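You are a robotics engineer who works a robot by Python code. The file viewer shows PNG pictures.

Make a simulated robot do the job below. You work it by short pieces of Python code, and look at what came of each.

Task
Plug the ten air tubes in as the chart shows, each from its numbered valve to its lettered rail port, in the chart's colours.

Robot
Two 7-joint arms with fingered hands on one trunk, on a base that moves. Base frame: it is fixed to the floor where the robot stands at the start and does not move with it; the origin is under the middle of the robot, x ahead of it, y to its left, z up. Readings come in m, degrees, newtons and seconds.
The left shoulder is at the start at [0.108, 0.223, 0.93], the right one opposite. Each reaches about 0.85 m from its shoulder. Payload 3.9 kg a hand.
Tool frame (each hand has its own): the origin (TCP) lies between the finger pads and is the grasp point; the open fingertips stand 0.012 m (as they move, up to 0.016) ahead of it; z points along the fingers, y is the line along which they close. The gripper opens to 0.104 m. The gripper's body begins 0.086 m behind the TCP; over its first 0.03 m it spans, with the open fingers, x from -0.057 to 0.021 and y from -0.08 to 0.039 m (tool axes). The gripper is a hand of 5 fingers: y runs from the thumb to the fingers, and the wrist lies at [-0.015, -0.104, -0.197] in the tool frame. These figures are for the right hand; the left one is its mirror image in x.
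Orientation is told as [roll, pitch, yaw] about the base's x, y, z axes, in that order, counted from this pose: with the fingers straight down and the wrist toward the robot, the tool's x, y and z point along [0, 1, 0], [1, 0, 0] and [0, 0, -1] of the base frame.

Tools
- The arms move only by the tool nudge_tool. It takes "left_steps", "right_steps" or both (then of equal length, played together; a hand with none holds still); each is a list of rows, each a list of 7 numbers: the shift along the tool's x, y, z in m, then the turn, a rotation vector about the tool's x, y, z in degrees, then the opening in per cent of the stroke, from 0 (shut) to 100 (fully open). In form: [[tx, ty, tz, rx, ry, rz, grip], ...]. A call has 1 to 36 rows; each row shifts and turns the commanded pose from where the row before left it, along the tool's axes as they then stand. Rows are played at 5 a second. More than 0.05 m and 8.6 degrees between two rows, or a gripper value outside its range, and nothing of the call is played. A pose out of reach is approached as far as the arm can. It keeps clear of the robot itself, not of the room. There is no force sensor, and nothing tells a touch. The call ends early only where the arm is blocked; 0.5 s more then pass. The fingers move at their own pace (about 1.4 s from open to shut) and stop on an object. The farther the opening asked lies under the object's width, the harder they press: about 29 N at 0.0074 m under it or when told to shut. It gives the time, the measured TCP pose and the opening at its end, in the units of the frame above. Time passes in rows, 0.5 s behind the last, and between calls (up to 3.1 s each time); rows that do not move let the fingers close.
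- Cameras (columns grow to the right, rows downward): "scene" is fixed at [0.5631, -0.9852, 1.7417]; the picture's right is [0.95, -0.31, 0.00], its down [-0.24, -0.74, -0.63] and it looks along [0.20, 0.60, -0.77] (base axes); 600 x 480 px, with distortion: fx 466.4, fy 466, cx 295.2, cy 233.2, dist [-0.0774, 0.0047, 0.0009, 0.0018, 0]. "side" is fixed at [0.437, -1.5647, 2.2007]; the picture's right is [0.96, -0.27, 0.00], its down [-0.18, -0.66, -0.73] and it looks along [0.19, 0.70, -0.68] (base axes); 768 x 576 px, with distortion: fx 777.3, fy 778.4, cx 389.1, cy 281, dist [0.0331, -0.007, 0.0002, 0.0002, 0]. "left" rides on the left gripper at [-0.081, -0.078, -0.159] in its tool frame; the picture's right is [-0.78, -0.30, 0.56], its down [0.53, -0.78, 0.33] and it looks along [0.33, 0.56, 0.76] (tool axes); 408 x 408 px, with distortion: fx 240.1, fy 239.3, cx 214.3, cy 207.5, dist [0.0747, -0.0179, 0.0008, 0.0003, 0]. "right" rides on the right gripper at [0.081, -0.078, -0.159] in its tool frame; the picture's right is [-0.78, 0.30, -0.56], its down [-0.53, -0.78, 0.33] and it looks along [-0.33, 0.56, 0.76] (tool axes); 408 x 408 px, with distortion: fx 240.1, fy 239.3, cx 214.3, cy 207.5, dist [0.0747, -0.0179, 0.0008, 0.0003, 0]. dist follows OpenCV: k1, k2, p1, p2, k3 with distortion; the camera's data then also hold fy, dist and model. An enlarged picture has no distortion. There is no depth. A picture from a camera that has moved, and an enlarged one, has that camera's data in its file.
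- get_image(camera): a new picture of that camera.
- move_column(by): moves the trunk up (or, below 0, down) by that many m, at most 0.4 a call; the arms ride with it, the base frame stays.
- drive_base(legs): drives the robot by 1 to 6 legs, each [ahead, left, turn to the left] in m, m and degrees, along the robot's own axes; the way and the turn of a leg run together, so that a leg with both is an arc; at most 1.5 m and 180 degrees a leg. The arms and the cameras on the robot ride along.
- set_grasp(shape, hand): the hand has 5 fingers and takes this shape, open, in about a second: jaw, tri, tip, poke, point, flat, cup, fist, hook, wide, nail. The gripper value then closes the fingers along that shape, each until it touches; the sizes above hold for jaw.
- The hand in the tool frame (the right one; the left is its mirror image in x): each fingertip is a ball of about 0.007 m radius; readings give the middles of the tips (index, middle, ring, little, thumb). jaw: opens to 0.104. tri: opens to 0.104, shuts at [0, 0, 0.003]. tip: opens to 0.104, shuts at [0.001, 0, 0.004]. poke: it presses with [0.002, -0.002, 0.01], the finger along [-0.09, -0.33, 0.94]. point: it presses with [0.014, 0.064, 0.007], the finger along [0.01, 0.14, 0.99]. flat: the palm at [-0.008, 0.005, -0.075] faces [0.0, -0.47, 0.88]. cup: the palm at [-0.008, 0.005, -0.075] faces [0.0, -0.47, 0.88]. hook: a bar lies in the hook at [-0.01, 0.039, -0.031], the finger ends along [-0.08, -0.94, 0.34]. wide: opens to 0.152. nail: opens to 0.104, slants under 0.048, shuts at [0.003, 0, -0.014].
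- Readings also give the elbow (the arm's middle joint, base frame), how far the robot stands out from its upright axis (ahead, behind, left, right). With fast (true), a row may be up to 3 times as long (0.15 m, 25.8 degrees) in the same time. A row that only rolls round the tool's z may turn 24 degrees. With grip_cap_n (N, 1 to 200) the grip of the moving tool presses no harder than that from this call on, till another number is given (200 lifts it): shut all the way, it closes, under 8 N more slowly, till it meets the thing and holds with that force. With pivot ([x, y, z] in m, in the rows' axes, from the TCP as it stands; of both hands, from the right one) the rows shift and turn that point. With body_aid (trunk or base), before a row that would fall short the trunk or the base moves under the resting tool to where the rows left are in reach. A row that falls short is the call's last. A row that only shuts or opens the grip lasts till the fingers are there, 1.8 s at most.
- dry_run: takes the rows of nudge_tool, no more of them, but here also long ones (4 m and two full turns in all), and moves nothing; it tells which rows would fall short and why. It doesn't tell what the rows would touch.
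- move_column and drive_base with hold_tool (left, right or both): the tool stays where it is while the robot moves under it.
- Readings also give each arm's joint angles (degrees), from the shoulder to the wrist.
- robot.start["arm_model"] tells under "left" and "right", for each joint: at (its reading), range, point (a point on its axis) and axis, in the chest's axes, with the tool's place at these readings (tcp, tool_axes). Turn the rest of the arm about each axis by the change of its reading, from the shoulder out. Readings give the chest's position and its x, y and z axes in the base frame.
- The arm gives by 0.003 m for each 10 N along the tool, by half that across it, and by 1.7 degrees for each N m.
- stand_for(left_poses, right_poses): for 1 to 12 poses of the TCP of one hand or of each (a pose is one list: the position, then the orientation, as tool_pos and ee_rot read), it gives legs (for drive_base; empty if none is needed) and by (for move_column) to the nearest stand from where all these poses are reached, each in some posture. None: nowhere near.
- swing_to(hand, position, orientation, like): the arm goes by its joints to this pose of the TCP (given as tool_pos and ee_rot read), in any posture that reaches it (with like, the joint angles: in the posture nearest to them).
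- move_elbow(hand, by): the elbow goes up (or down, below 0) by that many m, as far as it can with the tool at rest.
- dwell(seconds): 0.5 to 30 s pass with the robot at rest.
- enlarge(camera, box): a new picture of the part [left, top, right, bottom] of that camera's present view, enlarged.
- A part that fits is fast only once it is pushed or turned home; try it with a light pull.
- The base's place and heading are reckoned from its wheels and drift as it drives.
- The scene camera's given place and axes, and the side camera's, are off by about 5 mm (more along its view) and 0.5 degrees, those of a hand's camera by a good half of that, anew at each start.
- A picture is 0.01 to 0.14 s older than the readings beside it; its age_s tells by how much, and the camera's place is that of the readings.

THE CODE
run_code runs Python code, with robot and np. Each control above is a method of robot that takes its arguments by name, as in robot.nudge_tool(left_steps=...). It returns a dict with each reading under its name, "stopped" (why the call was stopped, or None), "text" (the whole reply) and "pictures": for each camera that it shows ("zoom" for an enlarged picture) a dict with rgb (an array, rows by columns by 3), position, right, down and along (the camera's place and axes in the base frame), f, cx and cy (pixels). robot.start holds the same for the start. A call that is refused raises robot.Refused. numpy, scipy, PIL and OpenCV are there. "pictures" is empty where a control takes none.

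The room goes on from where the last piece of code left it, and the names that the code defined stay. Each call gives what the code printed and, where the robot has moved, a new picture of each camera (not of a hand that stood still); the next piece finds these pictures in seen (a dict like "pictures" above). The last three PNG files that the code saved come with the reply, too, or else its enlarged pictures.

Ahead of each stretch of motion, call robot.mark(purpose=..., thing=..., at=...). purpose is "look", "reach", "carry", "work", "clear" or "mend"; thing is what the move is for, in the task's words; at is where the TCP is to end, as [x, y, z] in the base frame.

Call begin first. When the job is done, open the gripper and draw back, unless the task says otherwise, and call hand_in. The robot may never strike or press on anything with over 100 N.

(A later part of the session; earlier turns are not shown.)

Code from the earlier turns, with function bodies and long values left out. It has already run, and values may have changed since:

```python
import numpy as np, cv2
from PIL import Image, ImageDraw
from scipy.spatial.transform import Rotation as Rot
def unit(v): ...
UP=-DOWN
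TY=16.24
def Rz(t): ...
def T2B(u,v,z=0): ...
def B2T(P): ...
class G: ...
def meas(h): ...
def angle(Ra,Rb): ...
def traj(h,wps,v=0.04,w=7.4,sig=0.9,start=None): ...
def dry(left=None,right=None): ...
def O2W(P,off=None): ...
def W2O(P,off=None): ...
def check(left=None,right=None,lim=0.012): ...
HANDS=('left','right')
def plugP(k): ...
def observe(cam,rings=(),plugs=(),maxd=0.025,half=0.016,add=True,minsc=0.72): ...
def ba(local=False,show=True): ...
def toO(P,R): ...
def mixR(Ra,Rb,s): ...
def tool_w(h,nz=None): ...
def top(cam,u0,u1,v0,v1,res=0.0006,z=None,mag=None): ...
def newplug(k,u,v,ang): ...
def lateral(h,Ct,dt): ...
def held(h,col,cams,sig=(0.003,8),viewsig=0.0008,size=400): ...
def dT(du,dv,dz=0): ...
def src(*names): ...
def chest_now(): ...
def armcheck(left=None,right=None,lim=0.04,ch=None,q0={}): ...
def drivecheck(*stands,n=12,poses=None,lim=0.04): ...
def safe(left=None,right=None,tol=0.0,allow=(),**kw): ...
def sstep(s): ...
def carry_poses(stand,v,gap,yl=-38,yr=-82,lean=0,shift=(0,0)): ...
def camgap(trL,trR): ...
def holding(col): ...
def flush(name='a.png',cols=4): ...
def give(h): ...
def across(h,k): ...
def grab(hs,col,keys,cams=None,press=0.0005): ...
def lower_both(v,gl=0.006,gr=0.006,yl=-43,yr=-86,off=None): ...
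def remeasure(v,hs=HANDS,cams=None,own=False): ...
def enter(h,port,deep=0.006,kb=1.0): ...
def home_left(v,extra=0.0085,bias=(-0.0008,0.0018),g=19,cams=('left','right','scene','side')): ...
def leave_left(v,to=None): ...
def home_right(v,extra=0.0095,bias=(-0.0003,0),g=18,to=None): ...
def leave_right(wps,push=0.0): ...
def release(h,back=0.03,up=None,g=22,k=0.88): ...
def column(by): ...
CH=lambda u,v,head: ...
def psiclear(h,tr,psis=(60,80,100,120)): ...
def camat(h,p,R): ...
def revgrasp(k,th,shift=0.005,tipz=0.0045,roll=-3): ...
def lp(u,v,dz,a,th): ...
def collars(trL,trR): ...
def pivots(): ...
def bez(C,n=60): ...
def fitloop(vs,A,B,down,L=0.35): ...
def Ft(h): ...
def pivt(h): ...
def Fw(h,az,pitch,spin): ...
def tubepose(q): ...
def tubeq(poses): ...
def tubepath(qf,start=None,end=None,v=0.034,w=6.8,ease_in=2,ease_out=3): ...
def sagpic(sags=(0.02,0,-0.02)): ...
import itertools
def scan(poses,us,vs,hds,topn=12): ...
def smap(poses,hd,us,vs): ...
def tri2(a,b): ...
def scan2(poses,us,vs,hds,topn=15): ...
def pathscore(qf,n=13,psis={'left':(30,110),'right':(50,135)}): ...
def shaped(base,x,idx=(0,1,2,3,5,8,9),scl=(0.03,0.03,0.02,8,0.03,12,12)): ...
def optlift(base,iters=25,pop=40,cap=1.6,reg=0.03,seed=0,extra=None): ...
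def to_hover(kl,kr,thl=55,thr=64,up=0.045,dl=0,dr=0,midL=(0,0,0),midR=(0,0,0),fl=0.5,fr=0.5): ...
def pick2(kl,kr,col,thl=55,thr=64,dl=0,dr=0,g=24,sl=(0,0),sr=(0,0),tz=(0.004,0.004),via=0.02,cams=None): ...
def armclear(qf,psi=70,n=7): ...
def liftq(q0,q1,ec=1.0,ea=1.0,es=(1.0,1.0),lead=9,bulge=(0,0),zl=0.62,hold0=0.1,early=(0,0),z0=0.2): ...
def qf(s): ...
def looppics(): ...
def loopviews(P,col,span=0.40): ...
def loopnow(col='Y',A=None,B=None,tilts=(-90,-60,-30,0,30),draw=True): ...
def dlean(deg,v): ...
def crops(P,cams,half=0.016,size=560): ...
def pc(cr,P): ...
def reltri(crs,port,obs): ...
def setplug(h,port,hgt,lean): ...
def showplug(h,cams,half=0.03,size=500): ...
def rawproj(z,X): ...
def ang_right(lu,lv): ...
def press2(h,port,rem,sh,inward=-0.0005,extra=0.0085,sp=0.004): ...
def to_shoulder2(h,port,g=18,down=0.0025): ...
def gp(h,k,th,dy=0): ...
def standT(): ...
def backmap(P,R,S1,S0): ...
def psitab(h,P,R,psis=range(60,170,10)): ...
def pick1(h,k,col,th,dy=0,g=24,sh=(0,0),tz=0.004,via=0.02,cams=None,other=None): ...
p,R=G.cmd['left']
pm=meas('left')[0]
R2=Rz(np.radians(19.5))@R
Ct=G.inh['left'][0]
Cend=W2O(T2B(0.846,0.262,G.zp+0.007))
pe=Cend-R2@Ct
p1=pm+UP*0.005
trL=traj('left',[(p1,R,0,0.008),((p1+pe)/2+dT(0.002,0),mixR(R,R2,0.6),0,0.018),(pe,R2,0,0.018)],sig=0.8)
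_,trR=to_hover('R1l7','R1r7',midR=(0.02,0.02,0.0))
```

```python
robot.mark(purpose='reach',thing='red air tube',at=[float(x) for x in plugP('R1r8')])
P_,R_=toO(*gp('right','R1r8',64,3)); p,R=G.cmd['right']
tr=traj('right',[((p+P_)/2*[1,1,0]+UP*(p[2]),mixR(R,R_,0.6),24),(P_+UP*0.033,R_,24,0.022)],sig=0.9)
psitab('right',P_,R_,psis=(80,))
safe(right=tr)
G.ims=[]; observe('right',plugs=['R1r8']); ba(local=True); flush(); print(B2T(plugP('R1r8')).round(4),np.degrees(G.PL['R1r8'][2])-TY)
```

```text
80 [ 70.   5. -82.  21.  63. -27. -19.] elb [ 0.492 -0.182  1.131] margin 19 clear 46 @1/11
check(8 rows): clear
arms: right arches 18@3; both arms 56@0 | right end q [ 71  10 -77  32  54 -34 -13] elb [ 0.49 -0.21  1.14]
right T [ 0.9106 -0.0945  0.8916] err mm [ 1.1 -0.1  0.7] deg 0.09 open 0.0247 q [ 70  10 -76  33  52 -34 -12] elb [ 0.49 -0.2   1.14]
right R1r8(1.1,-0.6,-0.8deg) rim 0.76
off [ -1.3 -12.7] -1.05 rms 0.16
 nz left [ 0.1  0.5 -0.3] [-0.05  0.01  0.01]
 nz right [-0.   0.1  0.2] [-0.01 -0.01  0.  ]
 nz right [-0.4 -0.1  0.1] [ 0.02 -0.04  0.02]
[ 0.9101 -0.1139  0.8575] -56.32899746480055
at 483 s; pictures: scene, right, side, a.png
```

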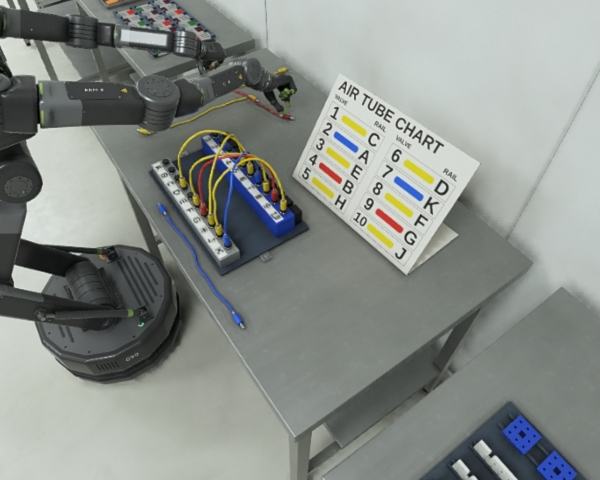

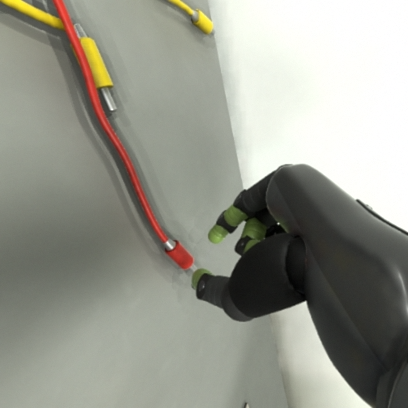

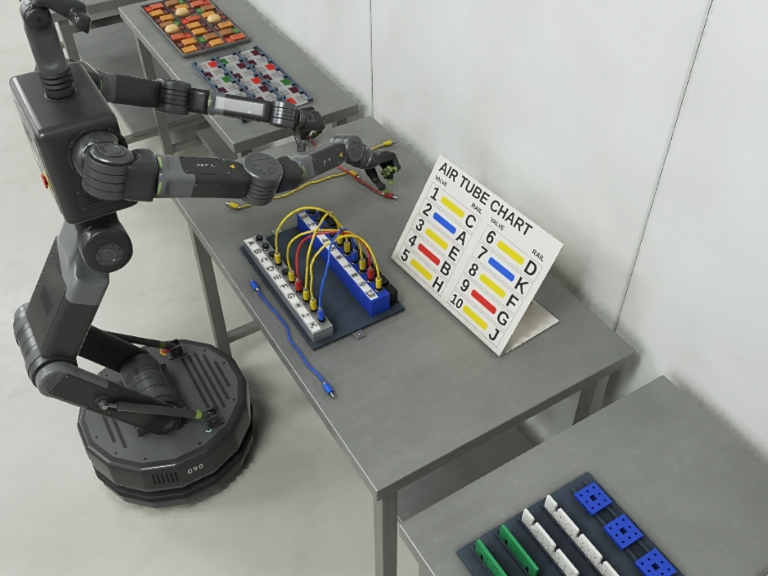

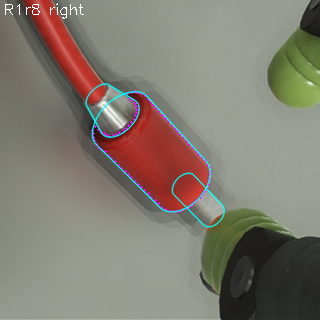

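```python
pick1('right','R1r8','R',64,dy=1,via=0.018); flush()
```

```text
check(5 rows): right table ttip -3.5mm@4; right table idip 9.3mm@4
arms: right arches 34@0 | right end q [ 69   4 -76  21  54 -29 -15] elb [ 0.49 -0.18  1.13]
right T [ 0.911  -0.0929  0.8628] err mm [1.5 2.1 5.2] deg 0.19 open 0.0269 q [ 69   4 -75  21  54 -29 -17] elb [ 0.49 -0.17  1.13]
right along [-2.8, 0.7] tips [9.9, 9.2] give 5.2 across -1.2
right T [ 0.9121 -0.0927  0.8617] err mm [2.9 3.1 4.1] deg 0.36 open 0.0081 q [ 68   4 -75  22  53 -29 -15] elb [ 0.49 -0.17  1.13]
right in hand [ 1.2 -2.6  3.8] theta 64.7 side 2.5 dirT [ 0.606 -0.795  0.017] sd [0.6 0.7 0.7 1.2 1. ] shift [[0.3, -0.2], [0.0, -0.0], [0.3, -0.1]] [169, 33, 38]
  plug against the tips: outward 1.2, along -1.7, across -0.9 mm
at 486 s; pictures: scene, right, side, a.png
```

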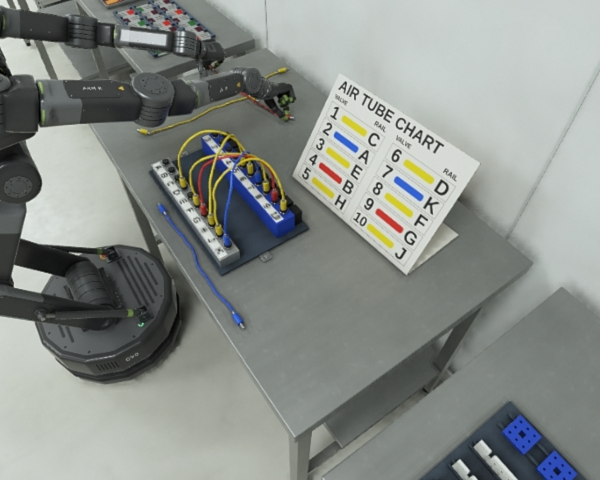

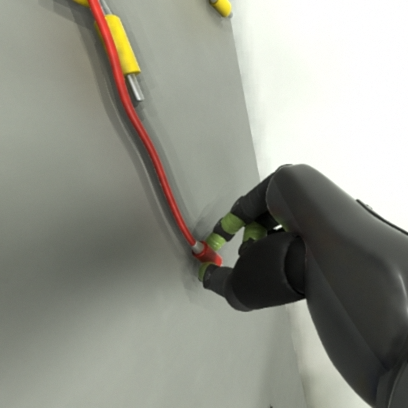

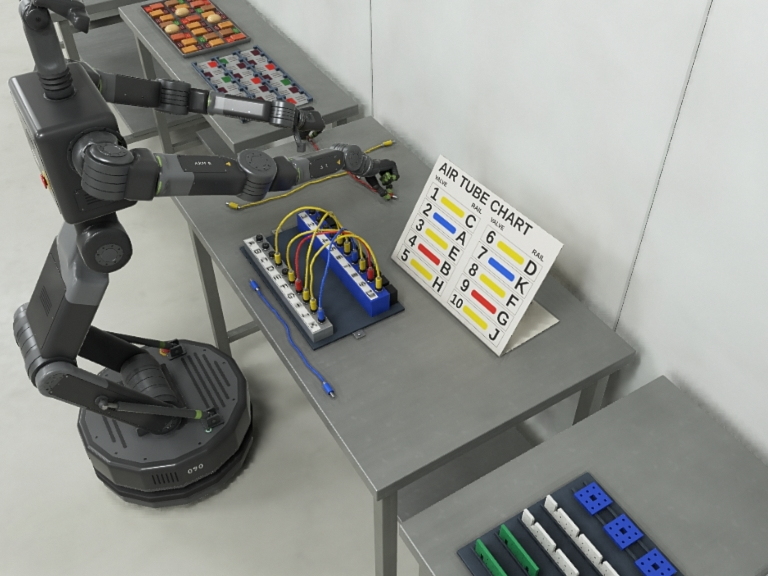

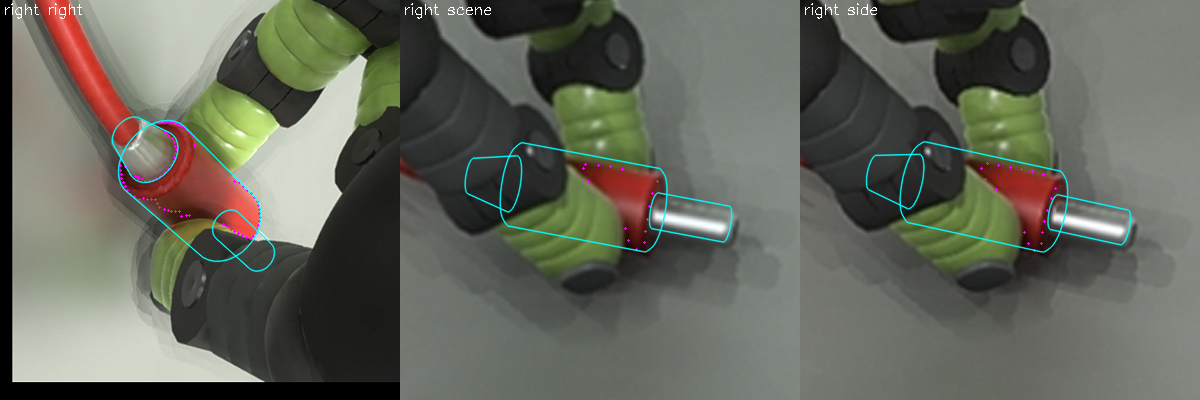

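```python
v='4'; SP=(0.11,0.05,-30)
E=carry_poses(SP,v,0.085,yl=-50,yr=-84,shift=(0,0.035))
now=[G.cmd[h] for h in HANDS]; q0=tubeq(now); q1=tubeq([E[h] for h in HANDS]); print(q0.round(3)); print(q1.round(3))
for h in HANDS: print(h,B2T(O2W(E[h][0])).round(3))
best_=[]
for ec,ea,es in itertools.product((0.7,1,1.4),(0.7,1,1.4),((1,1),(0.6,1),(1,0.6),(1.6,1),(1,1.6))):
    qf=liftq(q0,q1,ec,ea,es,lead=8,zl=0.85,hold0=0.25,z0=0.2); sc=pathscore(qf)
    best_.append((round(sc.min(),2),round(np.minimum(sc,2).mean(),2),round(armclear(qf),2),ec,ea,es))
best_.sort(reverse=True)
for b in best_[:8]: print(b)
```

```text
[  0.808   0.328   0.859 115.551   0.347   0.011   0.286  -0.966  -2.805   3.91 ]
[  0.638   0.287   1.042  20.832   0.174   0.022  90.     90.    -66.068 -32.068]
left [0.784 0.093 1.038]
right [0.608 0.074 1.013]
(np.float64(-9.0), np.float64(0.62), np.float64(-1.56), 1.4, 1, (1, 1.6))
(np.float64(-9.0), np.float64(0.61), np.float64(-1.34), 1.4, 1, (1, 1))
(np.float64(-9.0), np.float64(0.61), np.float64(-1.34), 1.4, 1, (0.6, 1))
(np.float64(-9.0), np.float64(0.61), np.float64(-1.52), 1.4, 0.7, (0.6, 1))
(np.float64(-9.0), np.float64(0.6), np.float64(-1.1), 1.4, 1.4, (1, 1.6))
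(np.float64(-9.0), np.float64(0.6), np.float64(-1.56), 1, 0.7, (0.6, 1))
(np.float64(-9.0), np.float64(0.6), np.float64(-1.57), 1, 1, (1.6, 1))
(np.float64(-9.0), np.float64(0.6), np.float64(-1.57), 1, 1, (1, 1))
at 486 s; pictures: none, as the robot has not moved
```

```python
best_=[]
for eu,ev,ec,ea in itertools.product((-0.05,-0.08),(0,0.03),(1,1.4),(0.7,1,1.4)):
    qf=liftq(q0,q1,ec,ea,(1,1),lead=8,zl=0.85,hold0=0.25,z0=0.2,early=(eu,ev)); sc=pathscore(qf)
    best_.append((round(float(sc.min()),2),round(float(np.minimum(sc,2).mean()),2),round(float(armclear(qf)),2),eu,ev,ec,ea))
best_.sort(reverse=True)
for b in best_[:10]: print(b)
b=best_[0]; qf=liftq(q0,q1,b[5],b[6],(1,1),lead=8,zl=0.85,hold0=0.25,z0=0.2,early=b[3:5]); print(pathscore(qf).T.round(1))
trs=tubepath(qf,start=now,end=[E[h] for h in HANDS]); print(len(trs[0])); camgap(*trs); check(*trs); armcheck(*trs); psiclear('right',trs[1],(60,70,80,100))
```

```text
(0.61, 1.84, -2.07, -0.08, 0, 1.4, 1.4)
(0.61, 1.82, -2.07, -0.08, 0, 1.4, 1)
(0.61, 1.82, -2.07, -0.08, 0, 1, 1.4)
(0.61, 1.8, -2.07, -0.08, 0, 1.4, 0.7)
(0.61, 1.79, -2.07, -0.08, 0, 1, 1)
(0.61, 1.76, -2.07, -0.08, 0, 1, 0.7)
(0.58, 1.84, -1.64, -0.08, 0.03, 1.4, 1.4)
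(0.58, 1.82, -1.47, -0.08, 0.03, 1.4, 1)
(0.58, 1.82, -1.57, -0.08, 0.03, 1, 1.4)
(0.58, 1.81, -1.47, -0.08, 0.03, 1.4, 0.7)
[[2.4 3.1 3.2 3.4 3.6 3.5 3.6 3.9 4.2 4.3 3.9 3.5 3.3]
 [0.6 2.6 3.3 3.4 3.7 4.  3.6 2.9 2.3 1.7 1.3 1.1 1.2]]
24
[100, 118, 142, 162, 181, 199, 212, 223, 233, 242, 249, 255, 259, 263, 256, 243, 230, 215, 201, 186, 170, 157, 147, 146]
check(24 rows): left table ttip 11.1mm@0; right table ttip -0.8mm@0; right table idip 11.6mm@0
arms: right arches -23@4 | left end q [ 61  24 -47  60 100 -56  10] elb [0.46 0.39 1.1 ] | right end q [  36   15  -74  122  -29 -100  145] elb [ 0.38 -0.24  0.98]
60 [43, 44, 18, -10, -27, -27, -27, -23, -18, -15, -7, 3, 10, 20, 33, 46, 54, 63, 58, 45, 35, 27, 19, 18]
70 [44, 44, 20, -4, -22, -21, -18, -11, -9, -4, 5, 11, 18, 27, 39, 51, 61, 66, 57, 40, 28, 17, 9, 8]
80 [45, 46, 23, 1, -14, -11, -6, 0, 2, 9, 16, 20, 28, 36, 48, 59, 70, 74, 64, 49, 40, 22, 16, 16]
100 [51, 51, 35, 18, 9, 12, 19, 22, 29, 33, 37, 43, 50, 59, 70, 79, 89, 99, 100, 94, 83, 75, 76, 77]
at 486 s; pictures: none, as the robot has not moved
```

```python
best_=[]
for eu,ev,zl,z0,es in itertools.product((-0.035,-0.05),(0.05,0.08),(0.6,0.85),(0.2,),((1,1),(1,0.6),(1,1.6))):
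    for ea in (1,1.6):
        qf=liftq(q0,q1,1.4,ea,es,lead=8,zl=zl,hold0=0.25,z0=z0,early=(eu,ev)); sc=pathscore(qf)
        best_.append((round(float(armclear(qf,72,9))/40+0.03,3),round(float(sc.min()),2),round(float(np.minimum(sc,2).mean()),2),eu,ev,zl,z0,es,ea))
best_.sort(reverse=True)
for b in best_[:14]: print(b)
```

```text
(0.03, -9.0, 1.47, -0.035, 0.08, 0.6, 0.2, (1, 0.6), 1.6)
(0.029, -9.0, 1.47, -0.035, 0.08, 0.6, 0.2, (1, 1), 1.6)
(0.028, -9.0, 1.46, -0.035, 0.08, 0.6, 0.2, (1, 0.6), 1)
(0.027, -9.0, 1.48, -0.035, 0.05, 0.6, 0.2, (1, 0.6), 1.6)
(0.026, -9.0, 1.49, -0.05, 0.08, 0.6, 0.2, (1, 0.6), 1.6)
(0.023, -9.0, 1.47, -0.035, 0.08, 0.6, 0.2, (1, 1.6), 1.6)
(0.023, -9.0, 1.47, -0.05, 0.08, 0.6, 0.2, (1, 0.6), 1)
(0.023, -9.0, 1.46, -0.035, 0.08, 0.6, 0.2, (1, 1), 1)
(0.022, -9.0, 1.49, -0.05, 0.08, 0.6, 0.2, (1, 1), 1.6)
(0.019, -9.0, 1.48, -0.035, 0.05, 0.6, 0.2, (1, 1), 1.6)
(0.019, -9.0, 1.46, -0.035, 0.08, 0.6, 0.2, (1, 1.6), 1)
(0.019, -9.0, 1.46, -0.035, 0.05, 0.6, 0.2, (1, 0.6), 1)
(0.018, -9.0, 1.48, -0.05, 0.08, 0.6, 0.2, (1, 1.6), 1.6)
(0.016, -9.0, 1.46, -0.035, 0.08, 0.85, 0.2, (1, 0.6), 1.6)
at 486 s; pictures: none, as the robot has not moved
```

```python
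def withquick(qf,du,dv,s1=0.08):
    def f(s):
        q=qf(s); q[:2]+=dT(du,dv)[:2]*min(1,s/s1)*(1-sstep(np.clip((s-0.1)/0.25,0,1))); return q
    return f
qf=withquick(liftq(q0,q1,1.4,1.5,(1,0.7),lead=8,zl=0.66,hold0=0.25,z0=0.2,early=(-0.038,0.075)),-0.022,0.008)
print(pathscore(qf,19).T.round(1))
trs=tubepath(qf,start=now,end=[E[h] for h in HANDS]); print(len(trs[0])); camgap(*trs); check(*trs); armcheck(*trs); psiclear('right',trs[1],(60,70,80,100))
for a,b in zip(*trs): print(B2T(O2W(a[0])).round(3),B2T(O2W(b[0])).round(3),tubeq([a[:2],b[:2]])[3:].round(2))
r_=dry(*trs)
```

```text
[[2.6 3.2 3.4 3.6 3.9 4.  4.2 4.1 4.  4.  4.1 4.2 4.4 4.3 4.1 3.8 3.6 3.5 3.4]
 [1.3 2.2 2.3 2.3 2.3 2.2 2.5 2.9 3.2 3.5 3.8 3.4 2.9 2.4 1.9 1.5 1.3 1.2 1.2]]
25
[100, 118, 139, 160, 180, 197, 210, 224, 235, 245, 253, 259, 264, 267, 257, 246, 233, 219, 207, 193, 181, 166, 155, 147, 146]
check(25 rows): left table ttip 11.1mm@0; right table ttip -0.8mm@0; right table idip 11.6mm@0
arms: right arches 19@2 | left end q [ 57  21 -37  60  92 -62  11] elb [0.46 0.38 1.09] | right end q [ 34  14 -72 122 -30 -99 144] elb [ 0.37 -0.23  0.98]
60 [31, 23, 17, 21, 30, 54, 73, 45, 29, 19, 20, 21, 24, 29, 31, 35, 42, 51, 57, 54, 43, 35, 27, 19, 18]
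70 [32, 24, 19, 23, 32, 56, 74, 50, 36, 32, 36, 37, 41, 45, 44, 46, 51, 57, 61, 51, 37, 28, 17, 9, 8]
80 [34, 28, 23, 28, 37, 59, 76, 56, 47, 48, 51, 55, 61, 61, 60, 60, 63, 66, 70, 59, 46, 37, 21, 16, 16]
100 [43, 39, 38, 43, 52, 68, 82, 72, 73, 80, 86, 93, 95, 93, 88, 86, 88, 93, 96, 95, 91, 80, 75, 76, 77]
[0.84  0.261 0.872] [ 0.902 -0.111  0.86 ] [115.55   0.35   0.01   1.91   0.88  -2.47   2.89]
[0.83  0.269 0.875] [ 0.891 -0.103  0.863] [115.55   0.35   0.01   7.16   6.76  -1.4   -0.31]
[0.815 0.286 0.878] [ 0.876 -0.086  0.865] [115.55   0.35   0.01  13.23  13.49  -0.2   -3.78]
[0.802 0.312 0.881] [ 0.863 -0.058  0.867] [115.55   0.34   0.01  18.99  19.71   0.8   -6.55]
[0.795 0.334 0.884] [ 0.855 -0.032  0.869] [115.55   0.34   0.01  24.8   25.75   1.59  -8.49]
[0.802 0.331 0.894] [ 0.86  -0.03   0.878] [115.4    0.34   0.01  30.07  31.01   1.22 -11.37]
[0.809 0.327 0.912] [ 0.852 -0.03   0.895] [113.13   0.33   0.01  34.82  35.6   -3.22 -16.61]
[0.814 0.322 0.937] [ 0.834 -0.029  0.919] [109.49   0.32   0.02  39.5   40.04  -7.85 -19.91]
[0.82  0.314 0.962] [ 0.815 -0.029  0.944] [105.33   0.31   0.02  43.71  44.   -12.2  -22.06]
[0.826 0.304 0.987] [ 0.793 -0.028  0.967] [100.5    0.31   0.02  47.88  47.93 -16.68 -23.65]
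[0.832 0.292 1.006] [ 0.773 -0.027  0.986] [ 95.66   0.3    0.02  51.61  51.46 -20.82 -24.72]
[0.837 0.279 1.021] [ 0.755 -0.025  1.001] [ 90.99   0.29   0.02  54.89  54.62 -24.56 -25.44]
[0.842 0.263 1.033] [ 0.735 -0.022  1.012] [ 85.36   0.28   0.02  58.56  58.19 -28.83 -26.07]
[0.846 0.247 1.039] [ 0.717 -0.017  1.017] [ 80.03   0.27   0.02  61.81  61.38 -32.67 -26.5 ]
[0.848 0.23  1.039] [ 0.701 -0.011  1.017] [ 74.43   0.26   0.02  65.03  64.59 -36.52 -26.87]
[0.849 0.214 1.039] [ 0.687 -0.005  1.017] [ 69.31   0.25   0.02  67.83  67.4  -39.89 -27.16]
[0.848 0.196 1.039] [0.671 0.003 1.016] [ 63.22   0.24   0.02  71.02  70.63 -43.74 -27.51]
[0.844 0.177 1.038] [0.658 0.013 1.015] [ 56.88   0.23   0.02  74.18  73.84 -47.55 -27.9 ]
[0.839 0.16  1.038] [0.647 0.022 1.015] [ 51.14   0.22   0.02  76.93  76.65 -50.85 -28.31]
[0.831 0.142 1.038] [0.635 0.033 1.014] [ 44.36   0.21   0.02  80.04  79.84 -54.57 -28.9 ]
[0.821 0.127 1.038] [0.627 0.044 1.014] [ 38.25   0.2    0.02  82.75  82.61 -57.76 -29.54]
[0.808 0.111 1.038] [0.618 0.056 1.013] [ 31.06   0.19   0.02  85.82  85.74 -61.33 -30.45]
[0.796 0.101 1.038] [0.612 0.066 1.013] [ 25.53   0.18   0.02  88.11  88.07 -63.94 -31.28]
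[0.787 0.094 1.038] [0.609 0.072 1.013] [ 21.78   0.18   0.02  89.62  89.62 -65.64 -31.9 ]
[0.784 0.093 1.038] [0.608 0.074 1.013] [ 20.83   0.17   0.02  90.    90.   -66.07 -32.07]
dry(25 rows): every row is in reach
left fingertips at the last pose, as now bent (base frame): [[0.733, 0.319, 1.036], [0.722, 0.373, 1.063], [0.719, 0.389, 1.053], [0.719, 0.4, 1.046], [0.708, 0.323, 1.034]]
right fingertips at the last pose, as now bent (base frame): [[0.567, 0.25, 1.011], [0.523, 0.211, 1.029], [0.511, 0.203, 1.017], [0.504, 0.196, 1.009], [0.547, 0.262, 1.009]]
at 486 s; pictures: scene, side
```

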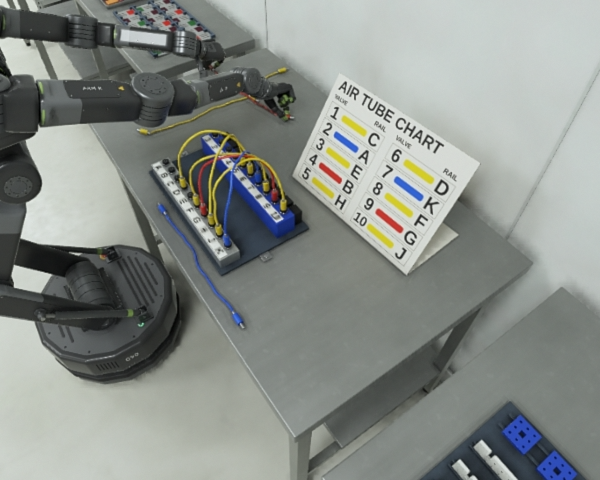

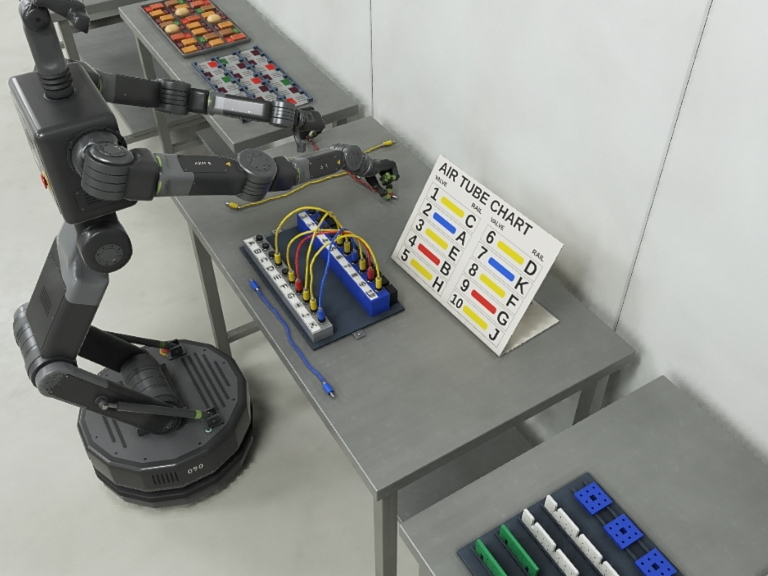

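```python
G.ims=[top('right',0.80,0.95,-0.14,0.08,res=0.0004),top('left',0.78,0.93,0.0,0.22,res=0.0004)]; flush()
```

```text
at 486 s; pictures: a.png
```

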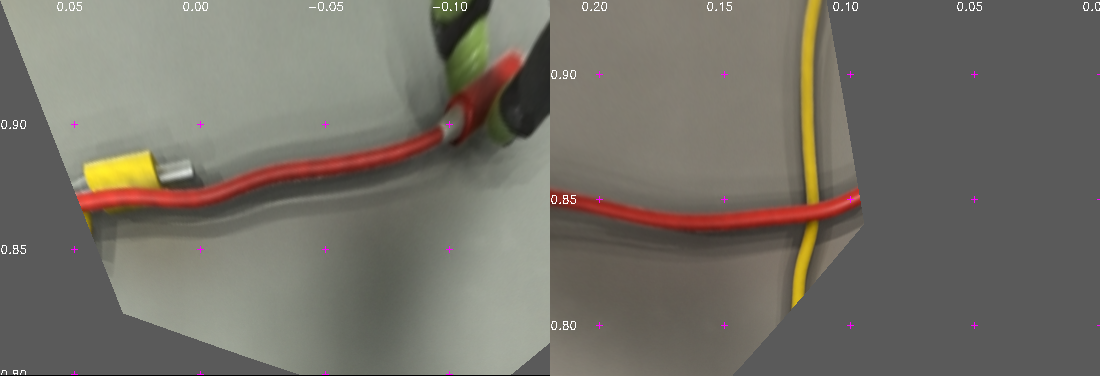

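```python
def withslack(qf,sl=0.003,dz=0.004):
    def f(s):
        q=qf(s); w=min(1,s/0.06)*(1-s); q[4]-=sl*w; q[2]+=dz*w; return q
    return f
qf2=withslack(qf); trs=tubepath(qf2,start=now,end=[E[h] for h in HANDS])
robot.mark(purpose='carry',thing='red air tube',at=[float(x) for x in O2W(E['left'][0])])
safe(*trs); G.ims=[]; print(holding('R')); flush('a.png',3); P=loopnow('R'); drivecheck(SP)
```

```text
check(25 rows): right table ttip 0.5mm@0
arms: right arches 19@2 | left end q [ 57  21 -37  60  92 -62  11] elb [0.46 0.38 1.09] | right end q [ 34  14 -72 122 -30 -99 144] elb [ 0.37 -0.23  0.98]
left T [0.7833 0.1081 1.0375] err mm [ 1.7  0.2 -0.3] deg 0.20 open 0.0088 q [ 57  21 -38  60  92 -61  10] elb [0.45 0.38 1.09]
right T [0.6055 0.0856 1.0124] err mm [ 0.1 -0.3 -0.3] deg 0.40 open 0.0078 q [ 33  13 -71 121 -31 -98 142] elb [ 0.37 -0.22  0.97]
left in hand [-0.1 -0.3  7.2] theta 64.1 side 0.4 dirT [ 0.074  0.145 -0.987] sd [0.5 0.7 0.6 0.8 0.5] shift [[0.1, 0.5], [0.1, -0.2], [0.3, -0.2]] [158, 73, 79]
  plug against the tips: outward 3.6, along 1.2, across 0.7 mm
right in hand [ 3.7 -3.3  3.4] theta 72.2 side -1.9 dirT [-0.154 -0.019 -0.988] sd [0.5 0.8 0.8 1.2 1.9] shift [[-0.7, -0.5], [-0.2, 0.5], [-0.4, 0.4]] [141, 38, 45]
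  plug against the tips: outward 1.7, along -4.2, across -1.5 mm
True
costs [238, 256, 212, 214, 14] apex [ 0.7   -0.027  1.098] tilt to the right 63
drive: clear
at 497 s; pictures: scene, right, left, side, a.png, b.png
```

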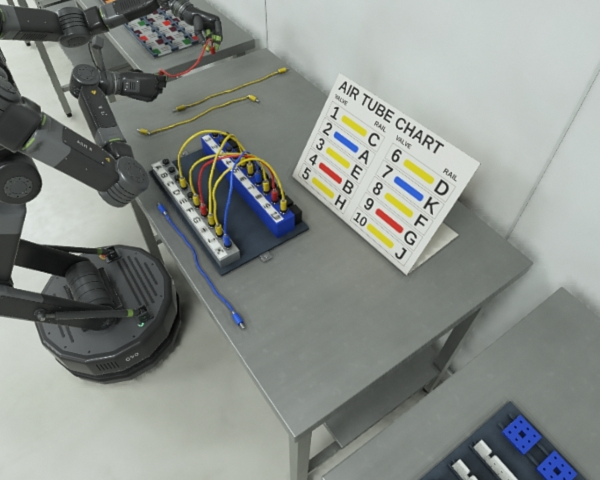

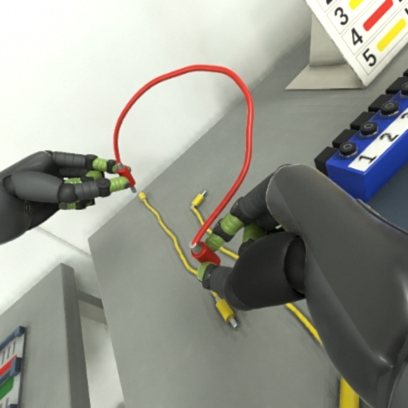

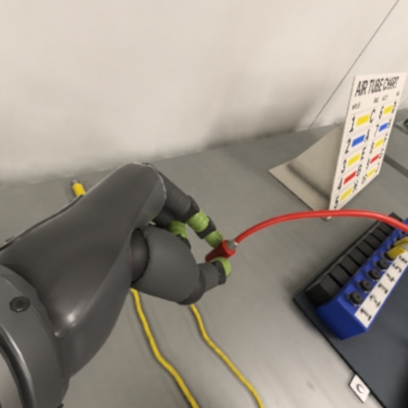

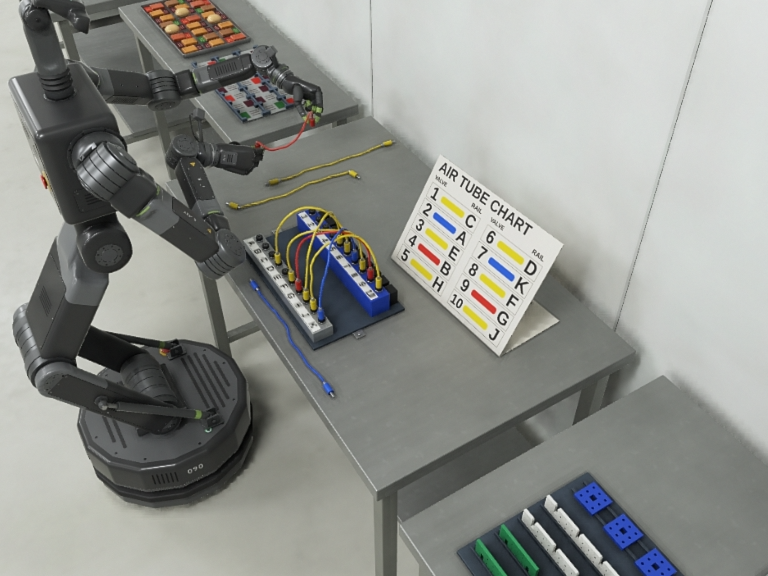

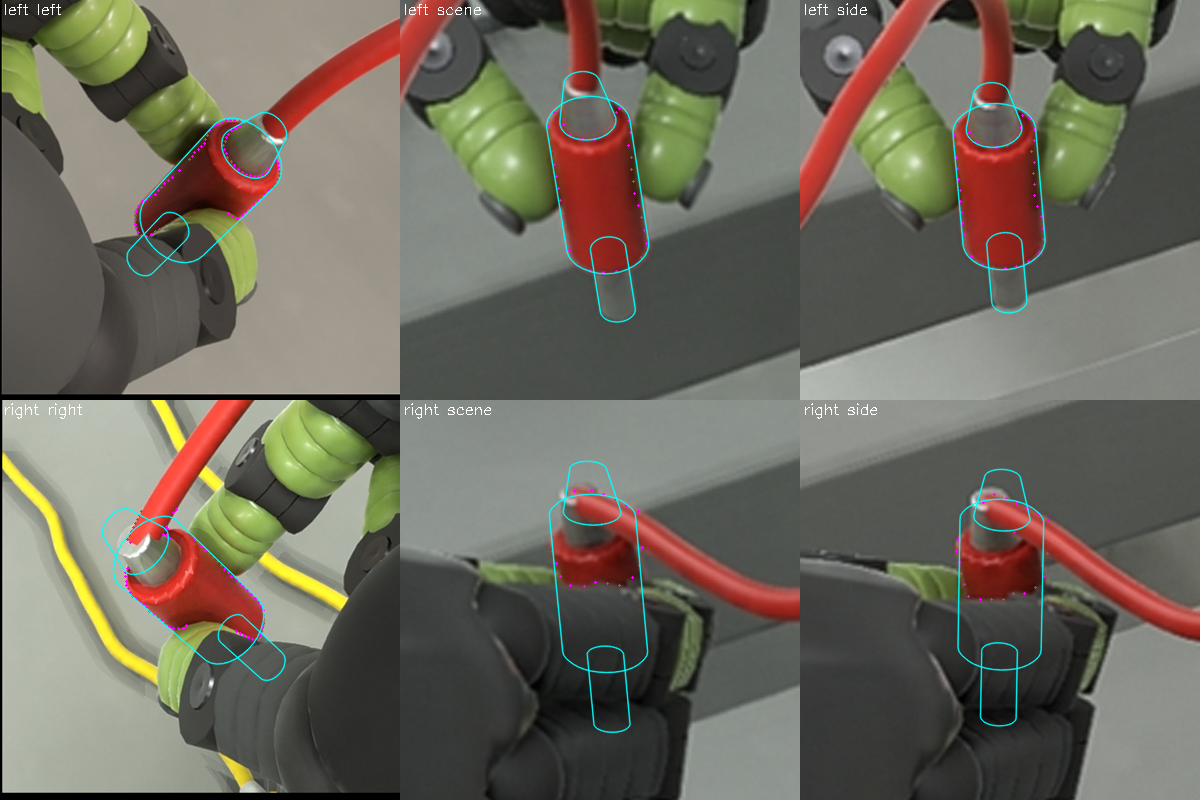

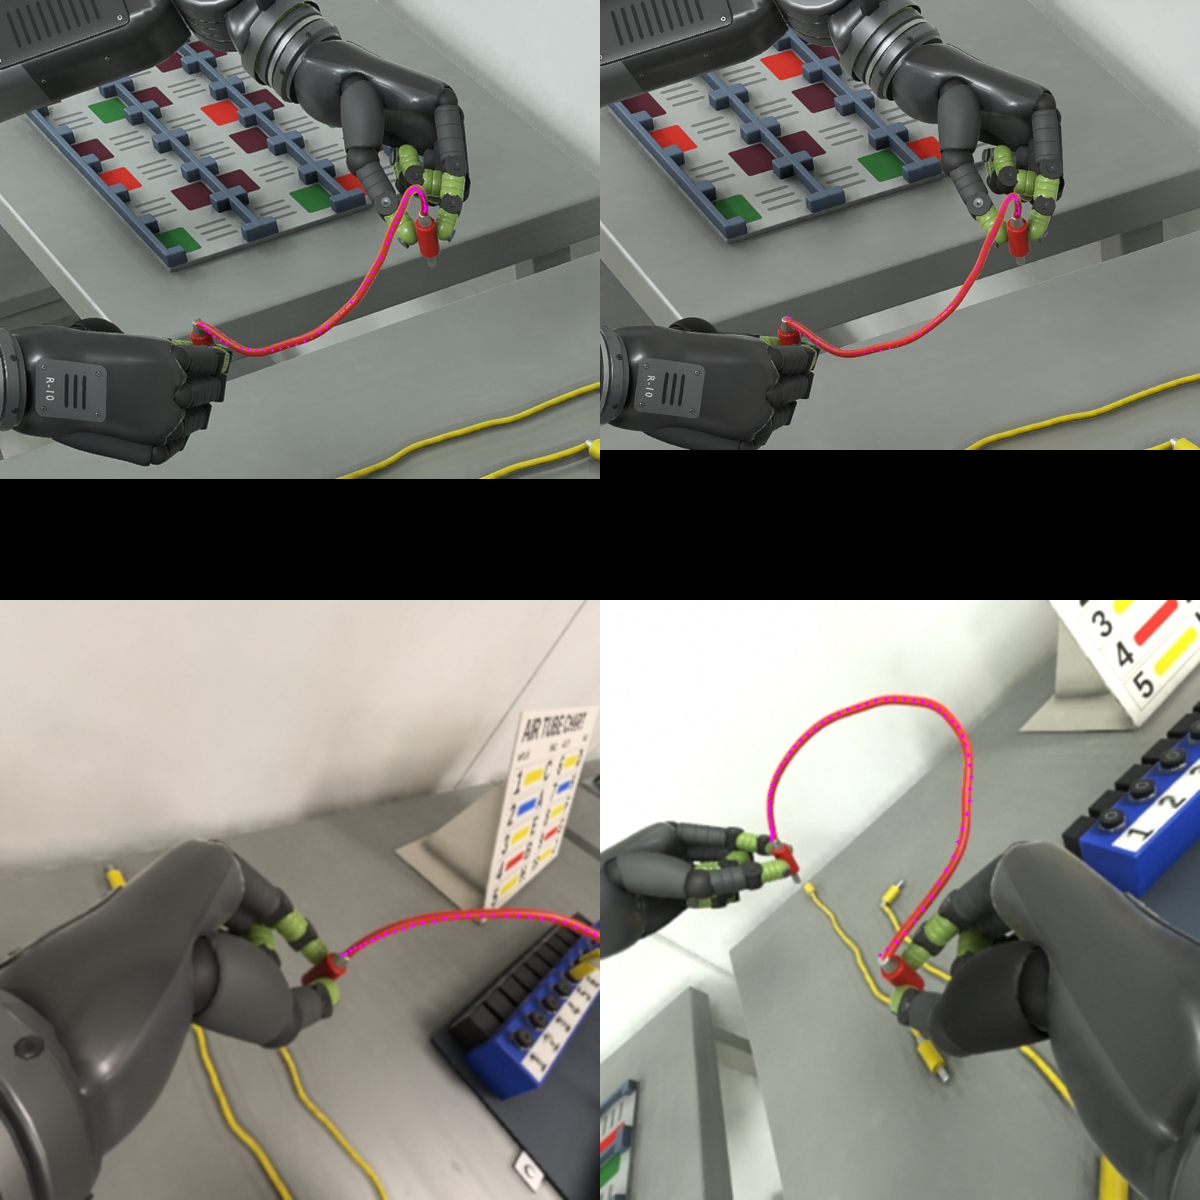

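```python
def tilt(h,d_des,shift=(0,0,0),w=None):
    C,d=G.plug[h]; ax=np.cross(d,d_des); s=np.linalg.norm(ax); D=Rot.from_rotvec(ax/max(s,1e-9)*np.arctan2(s,d@d_des)).as_matrix()
    p,R=G.cmd[h]; Ro=Rz(G.off[2]); Rn=Ro.T@D@Ro@R; pv=pivt(h)
    return p+R@pv-Rn@pv+dT(*shift),Rn
A_,B_=pivots(); t_=unit((A_-B_)*[1,1,0]); n_=np.cross(t_,UP)
dd=lambda deg:unit(-UP*np.cos(np.radians(deg))-n_*np.sin(np.radians(deg)))
trs=[]
for h,dg in (('left',-6),('right',-4)):
    P_,R_=tilt(h,dd(dg)); p,R=G.cmd[h]; print(h,angle(R,R_))
    trs.append([(p+(P_-p)*f,mixR(R,R_,f),0) for f in (0.15,0.4,0.65,0.87,1.0)])
safe(*trs); G.ims=[]; print(holding('R')); flush('a.png',3); P=loopnow('R',tilts=(-30,0,30,60))
```

```text
left 14.900253418295087
right 9.42575220485029
check(5 rows): clear
arms: clear | left end q [ 54  17 -31  51 104 -63   2] elb [0.45 0.36 1.07] | right end q [ 30  15 -73 119 -42 -91 144] elb [ 0.35 -0.24  0.97]
left T [0.7821 0.1034 1.0358] err mm [ 1.7 -0.6 -0.3] deg 0.19 open 0.0087 q [ 54  18 -32  52 105 -62   2] elb [0.45 0.37 1.07]
right T [0.6087 0.0851 1.0121] err mm [-0.2  0.3 -0.4] deg 0.20 open 0.0059 q [ 34  16 -76 119 -40 -94 146] elb [ 0.37 -0.24  0.98]
left in hand [-0.5 -1.   7.7] theta 71.7 side 1.5 dirT [ 0.068  0.015 -0.998] sd [0.5 0.8 0.6 0.9 0.6] shift [[0.1, 0.4], [0.2, -0.0], [0.1, -0.4]] [162, 74, 80]
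  plug against the tips: outward 4.0, along 1.3, across 0.9 mm
right in hand [ 8.6 -2.7  3. ] theta 86.0 side -9.9 dirT [-0.271 -0.086 -0.959] sd [0.6 0.8 0.7 1.4 1.6] shift [[-1.0, -0.6], [-0.1, 1.1], [-0.4, 0.2]] [131, 40, 50]
  plug against the tips: outward 0.3, along -9.6, across -1.2 mm
True
costs [18, 15, 15, 14] apex [ 0.688 -0.007  1.133] tilt to the right 45
at 501 s; pictures: scene, right, left, side, a.png, b.png
```

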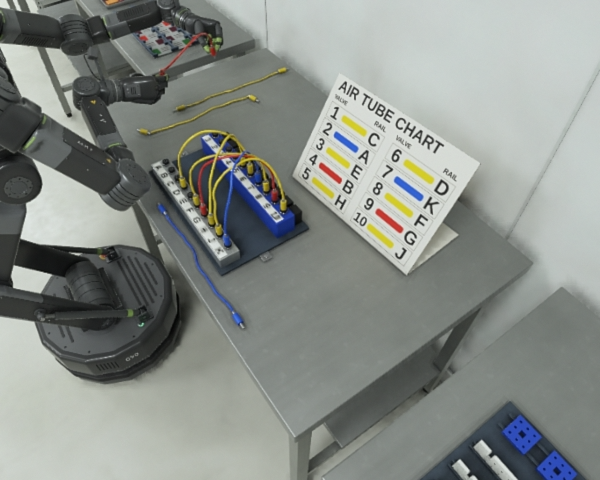

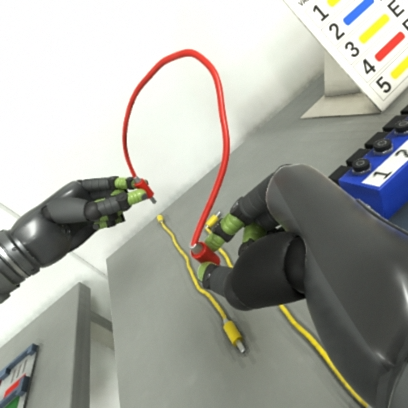

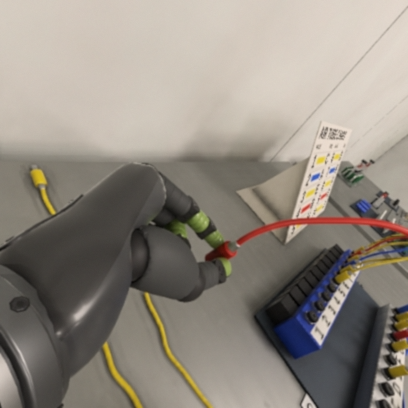

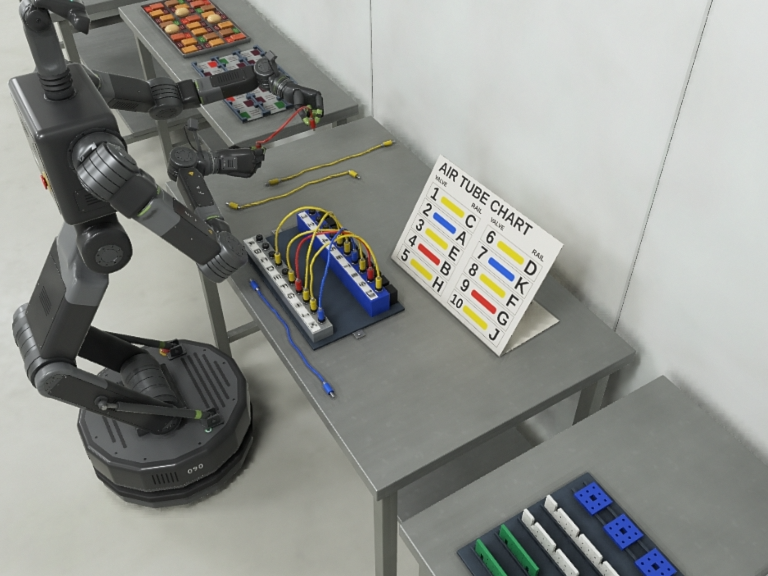

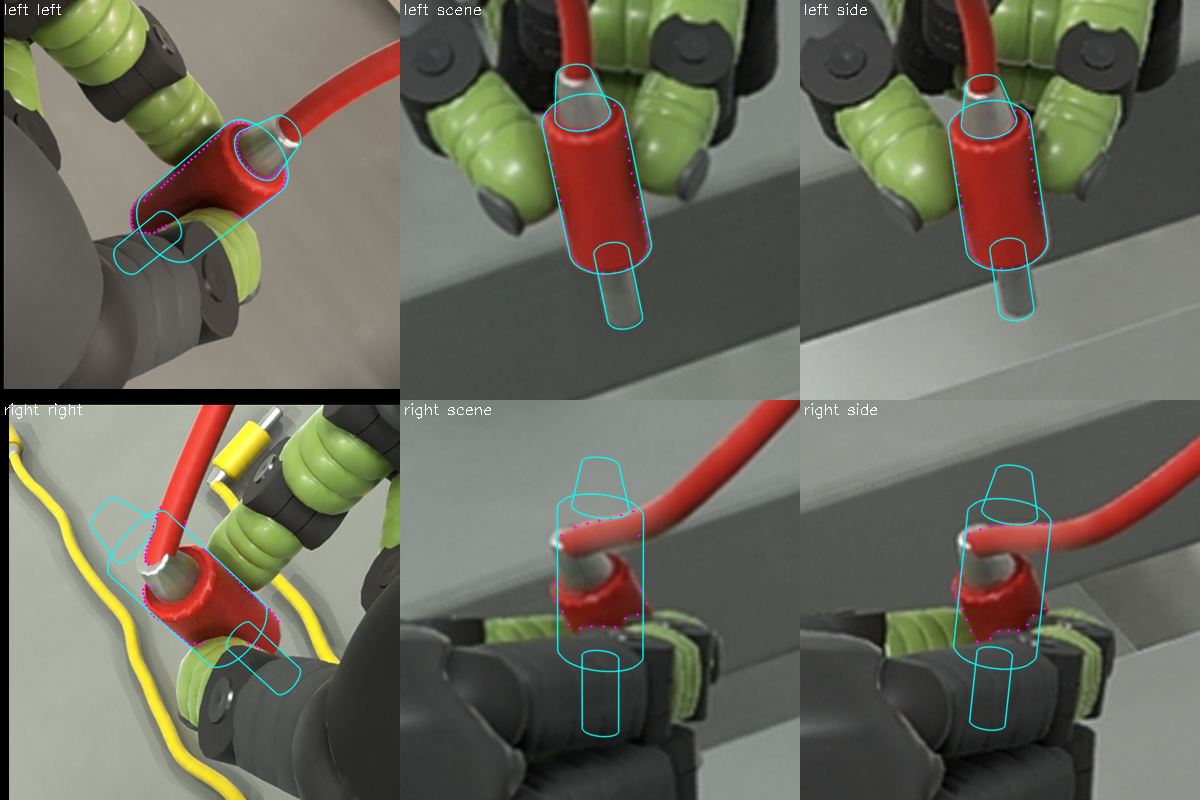

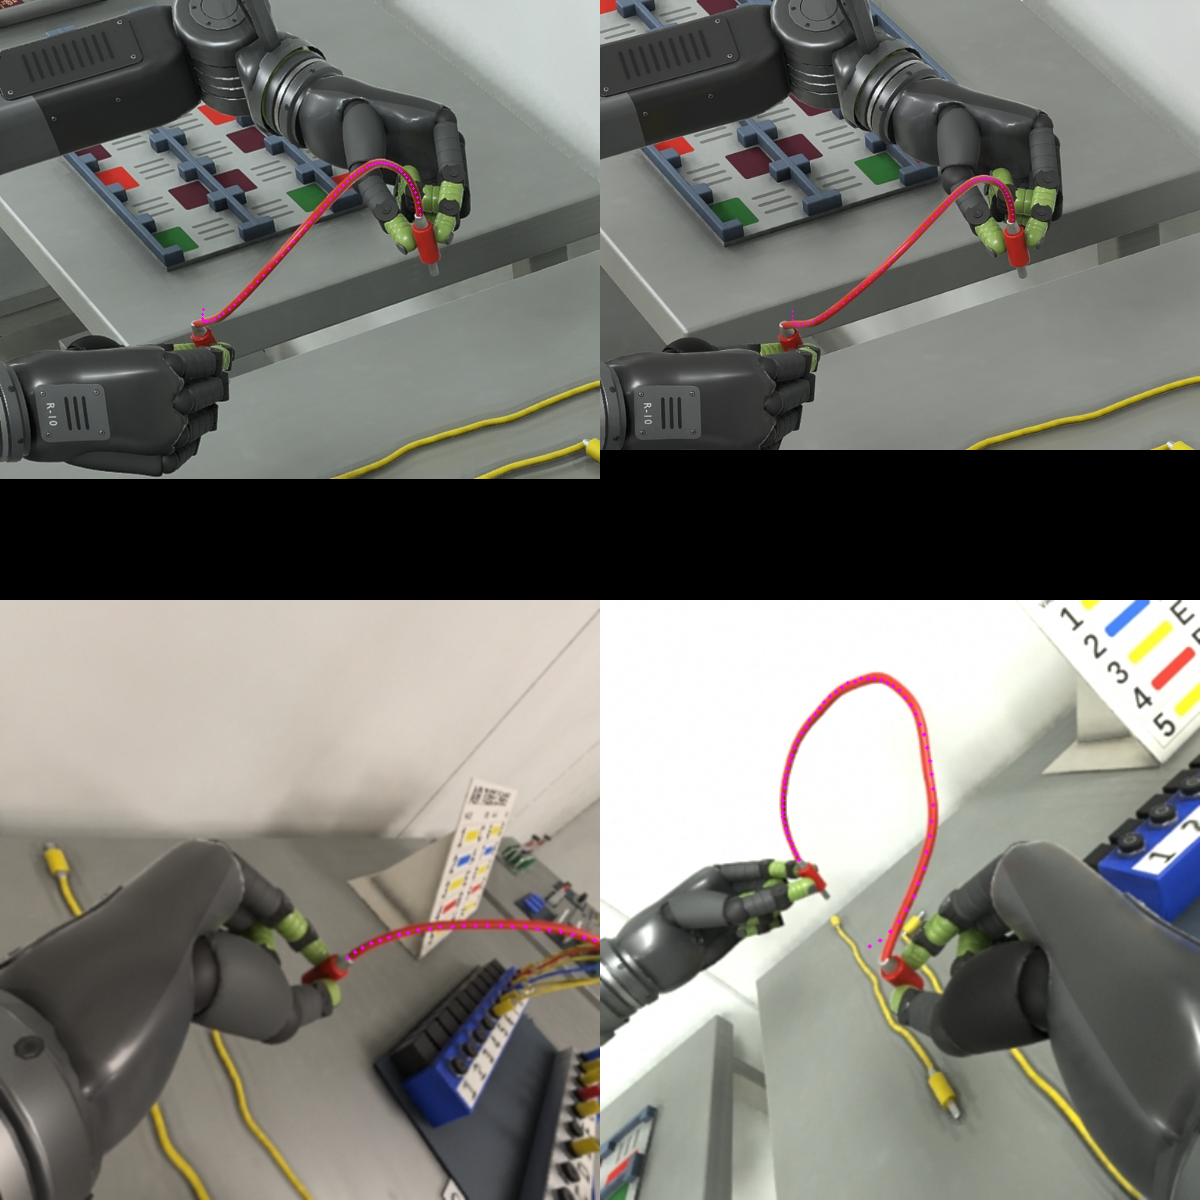

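```python
th=np.radians(64.7); G.inh['right']=(np.array([1.2,-2.6,3.8])/1000,unit(np.array([-np.sin(th),np.sin(np.radians(2.5)),np.cos(th)])))
p,R=tool_w('right'); G.plug['right']=(p+R@G.inh['right'][0],R@G.inh['right'][1]); print(B2T(G.plug['right'][1]))
showplug('right',('right','scene','side','left'),size=550); flush()
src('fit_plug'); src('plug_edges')
```

```text
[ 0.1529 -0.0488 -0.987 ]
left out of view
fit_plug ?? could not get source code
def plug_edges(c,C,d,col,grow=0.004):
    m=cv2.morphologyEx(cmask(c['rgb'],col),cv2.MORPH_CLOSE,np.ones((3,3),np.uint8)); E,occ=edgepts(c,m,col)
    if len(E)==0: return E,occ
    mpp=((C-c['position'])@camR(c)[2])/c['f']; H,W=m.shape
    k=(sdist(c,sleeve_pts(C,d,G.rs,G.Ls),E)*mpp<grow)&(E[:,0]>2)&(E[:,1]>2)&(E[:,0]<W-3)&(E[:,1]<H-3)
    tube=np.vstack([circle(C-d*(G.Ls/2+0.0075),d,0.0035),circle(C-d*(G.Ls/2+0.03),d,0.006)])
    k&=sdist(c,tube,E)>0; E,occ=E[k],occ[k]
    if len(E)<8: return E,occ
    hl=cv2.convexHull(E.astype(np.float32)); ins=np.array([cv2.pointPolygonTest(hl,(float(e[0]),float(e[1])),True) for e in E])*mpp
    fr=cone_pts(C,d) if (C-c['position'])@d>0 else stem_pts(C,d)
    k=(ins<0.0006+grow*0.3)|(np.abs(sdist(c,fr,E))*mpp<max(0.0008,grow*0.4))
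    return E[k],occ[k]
at 501 s; pictures: a.png
```

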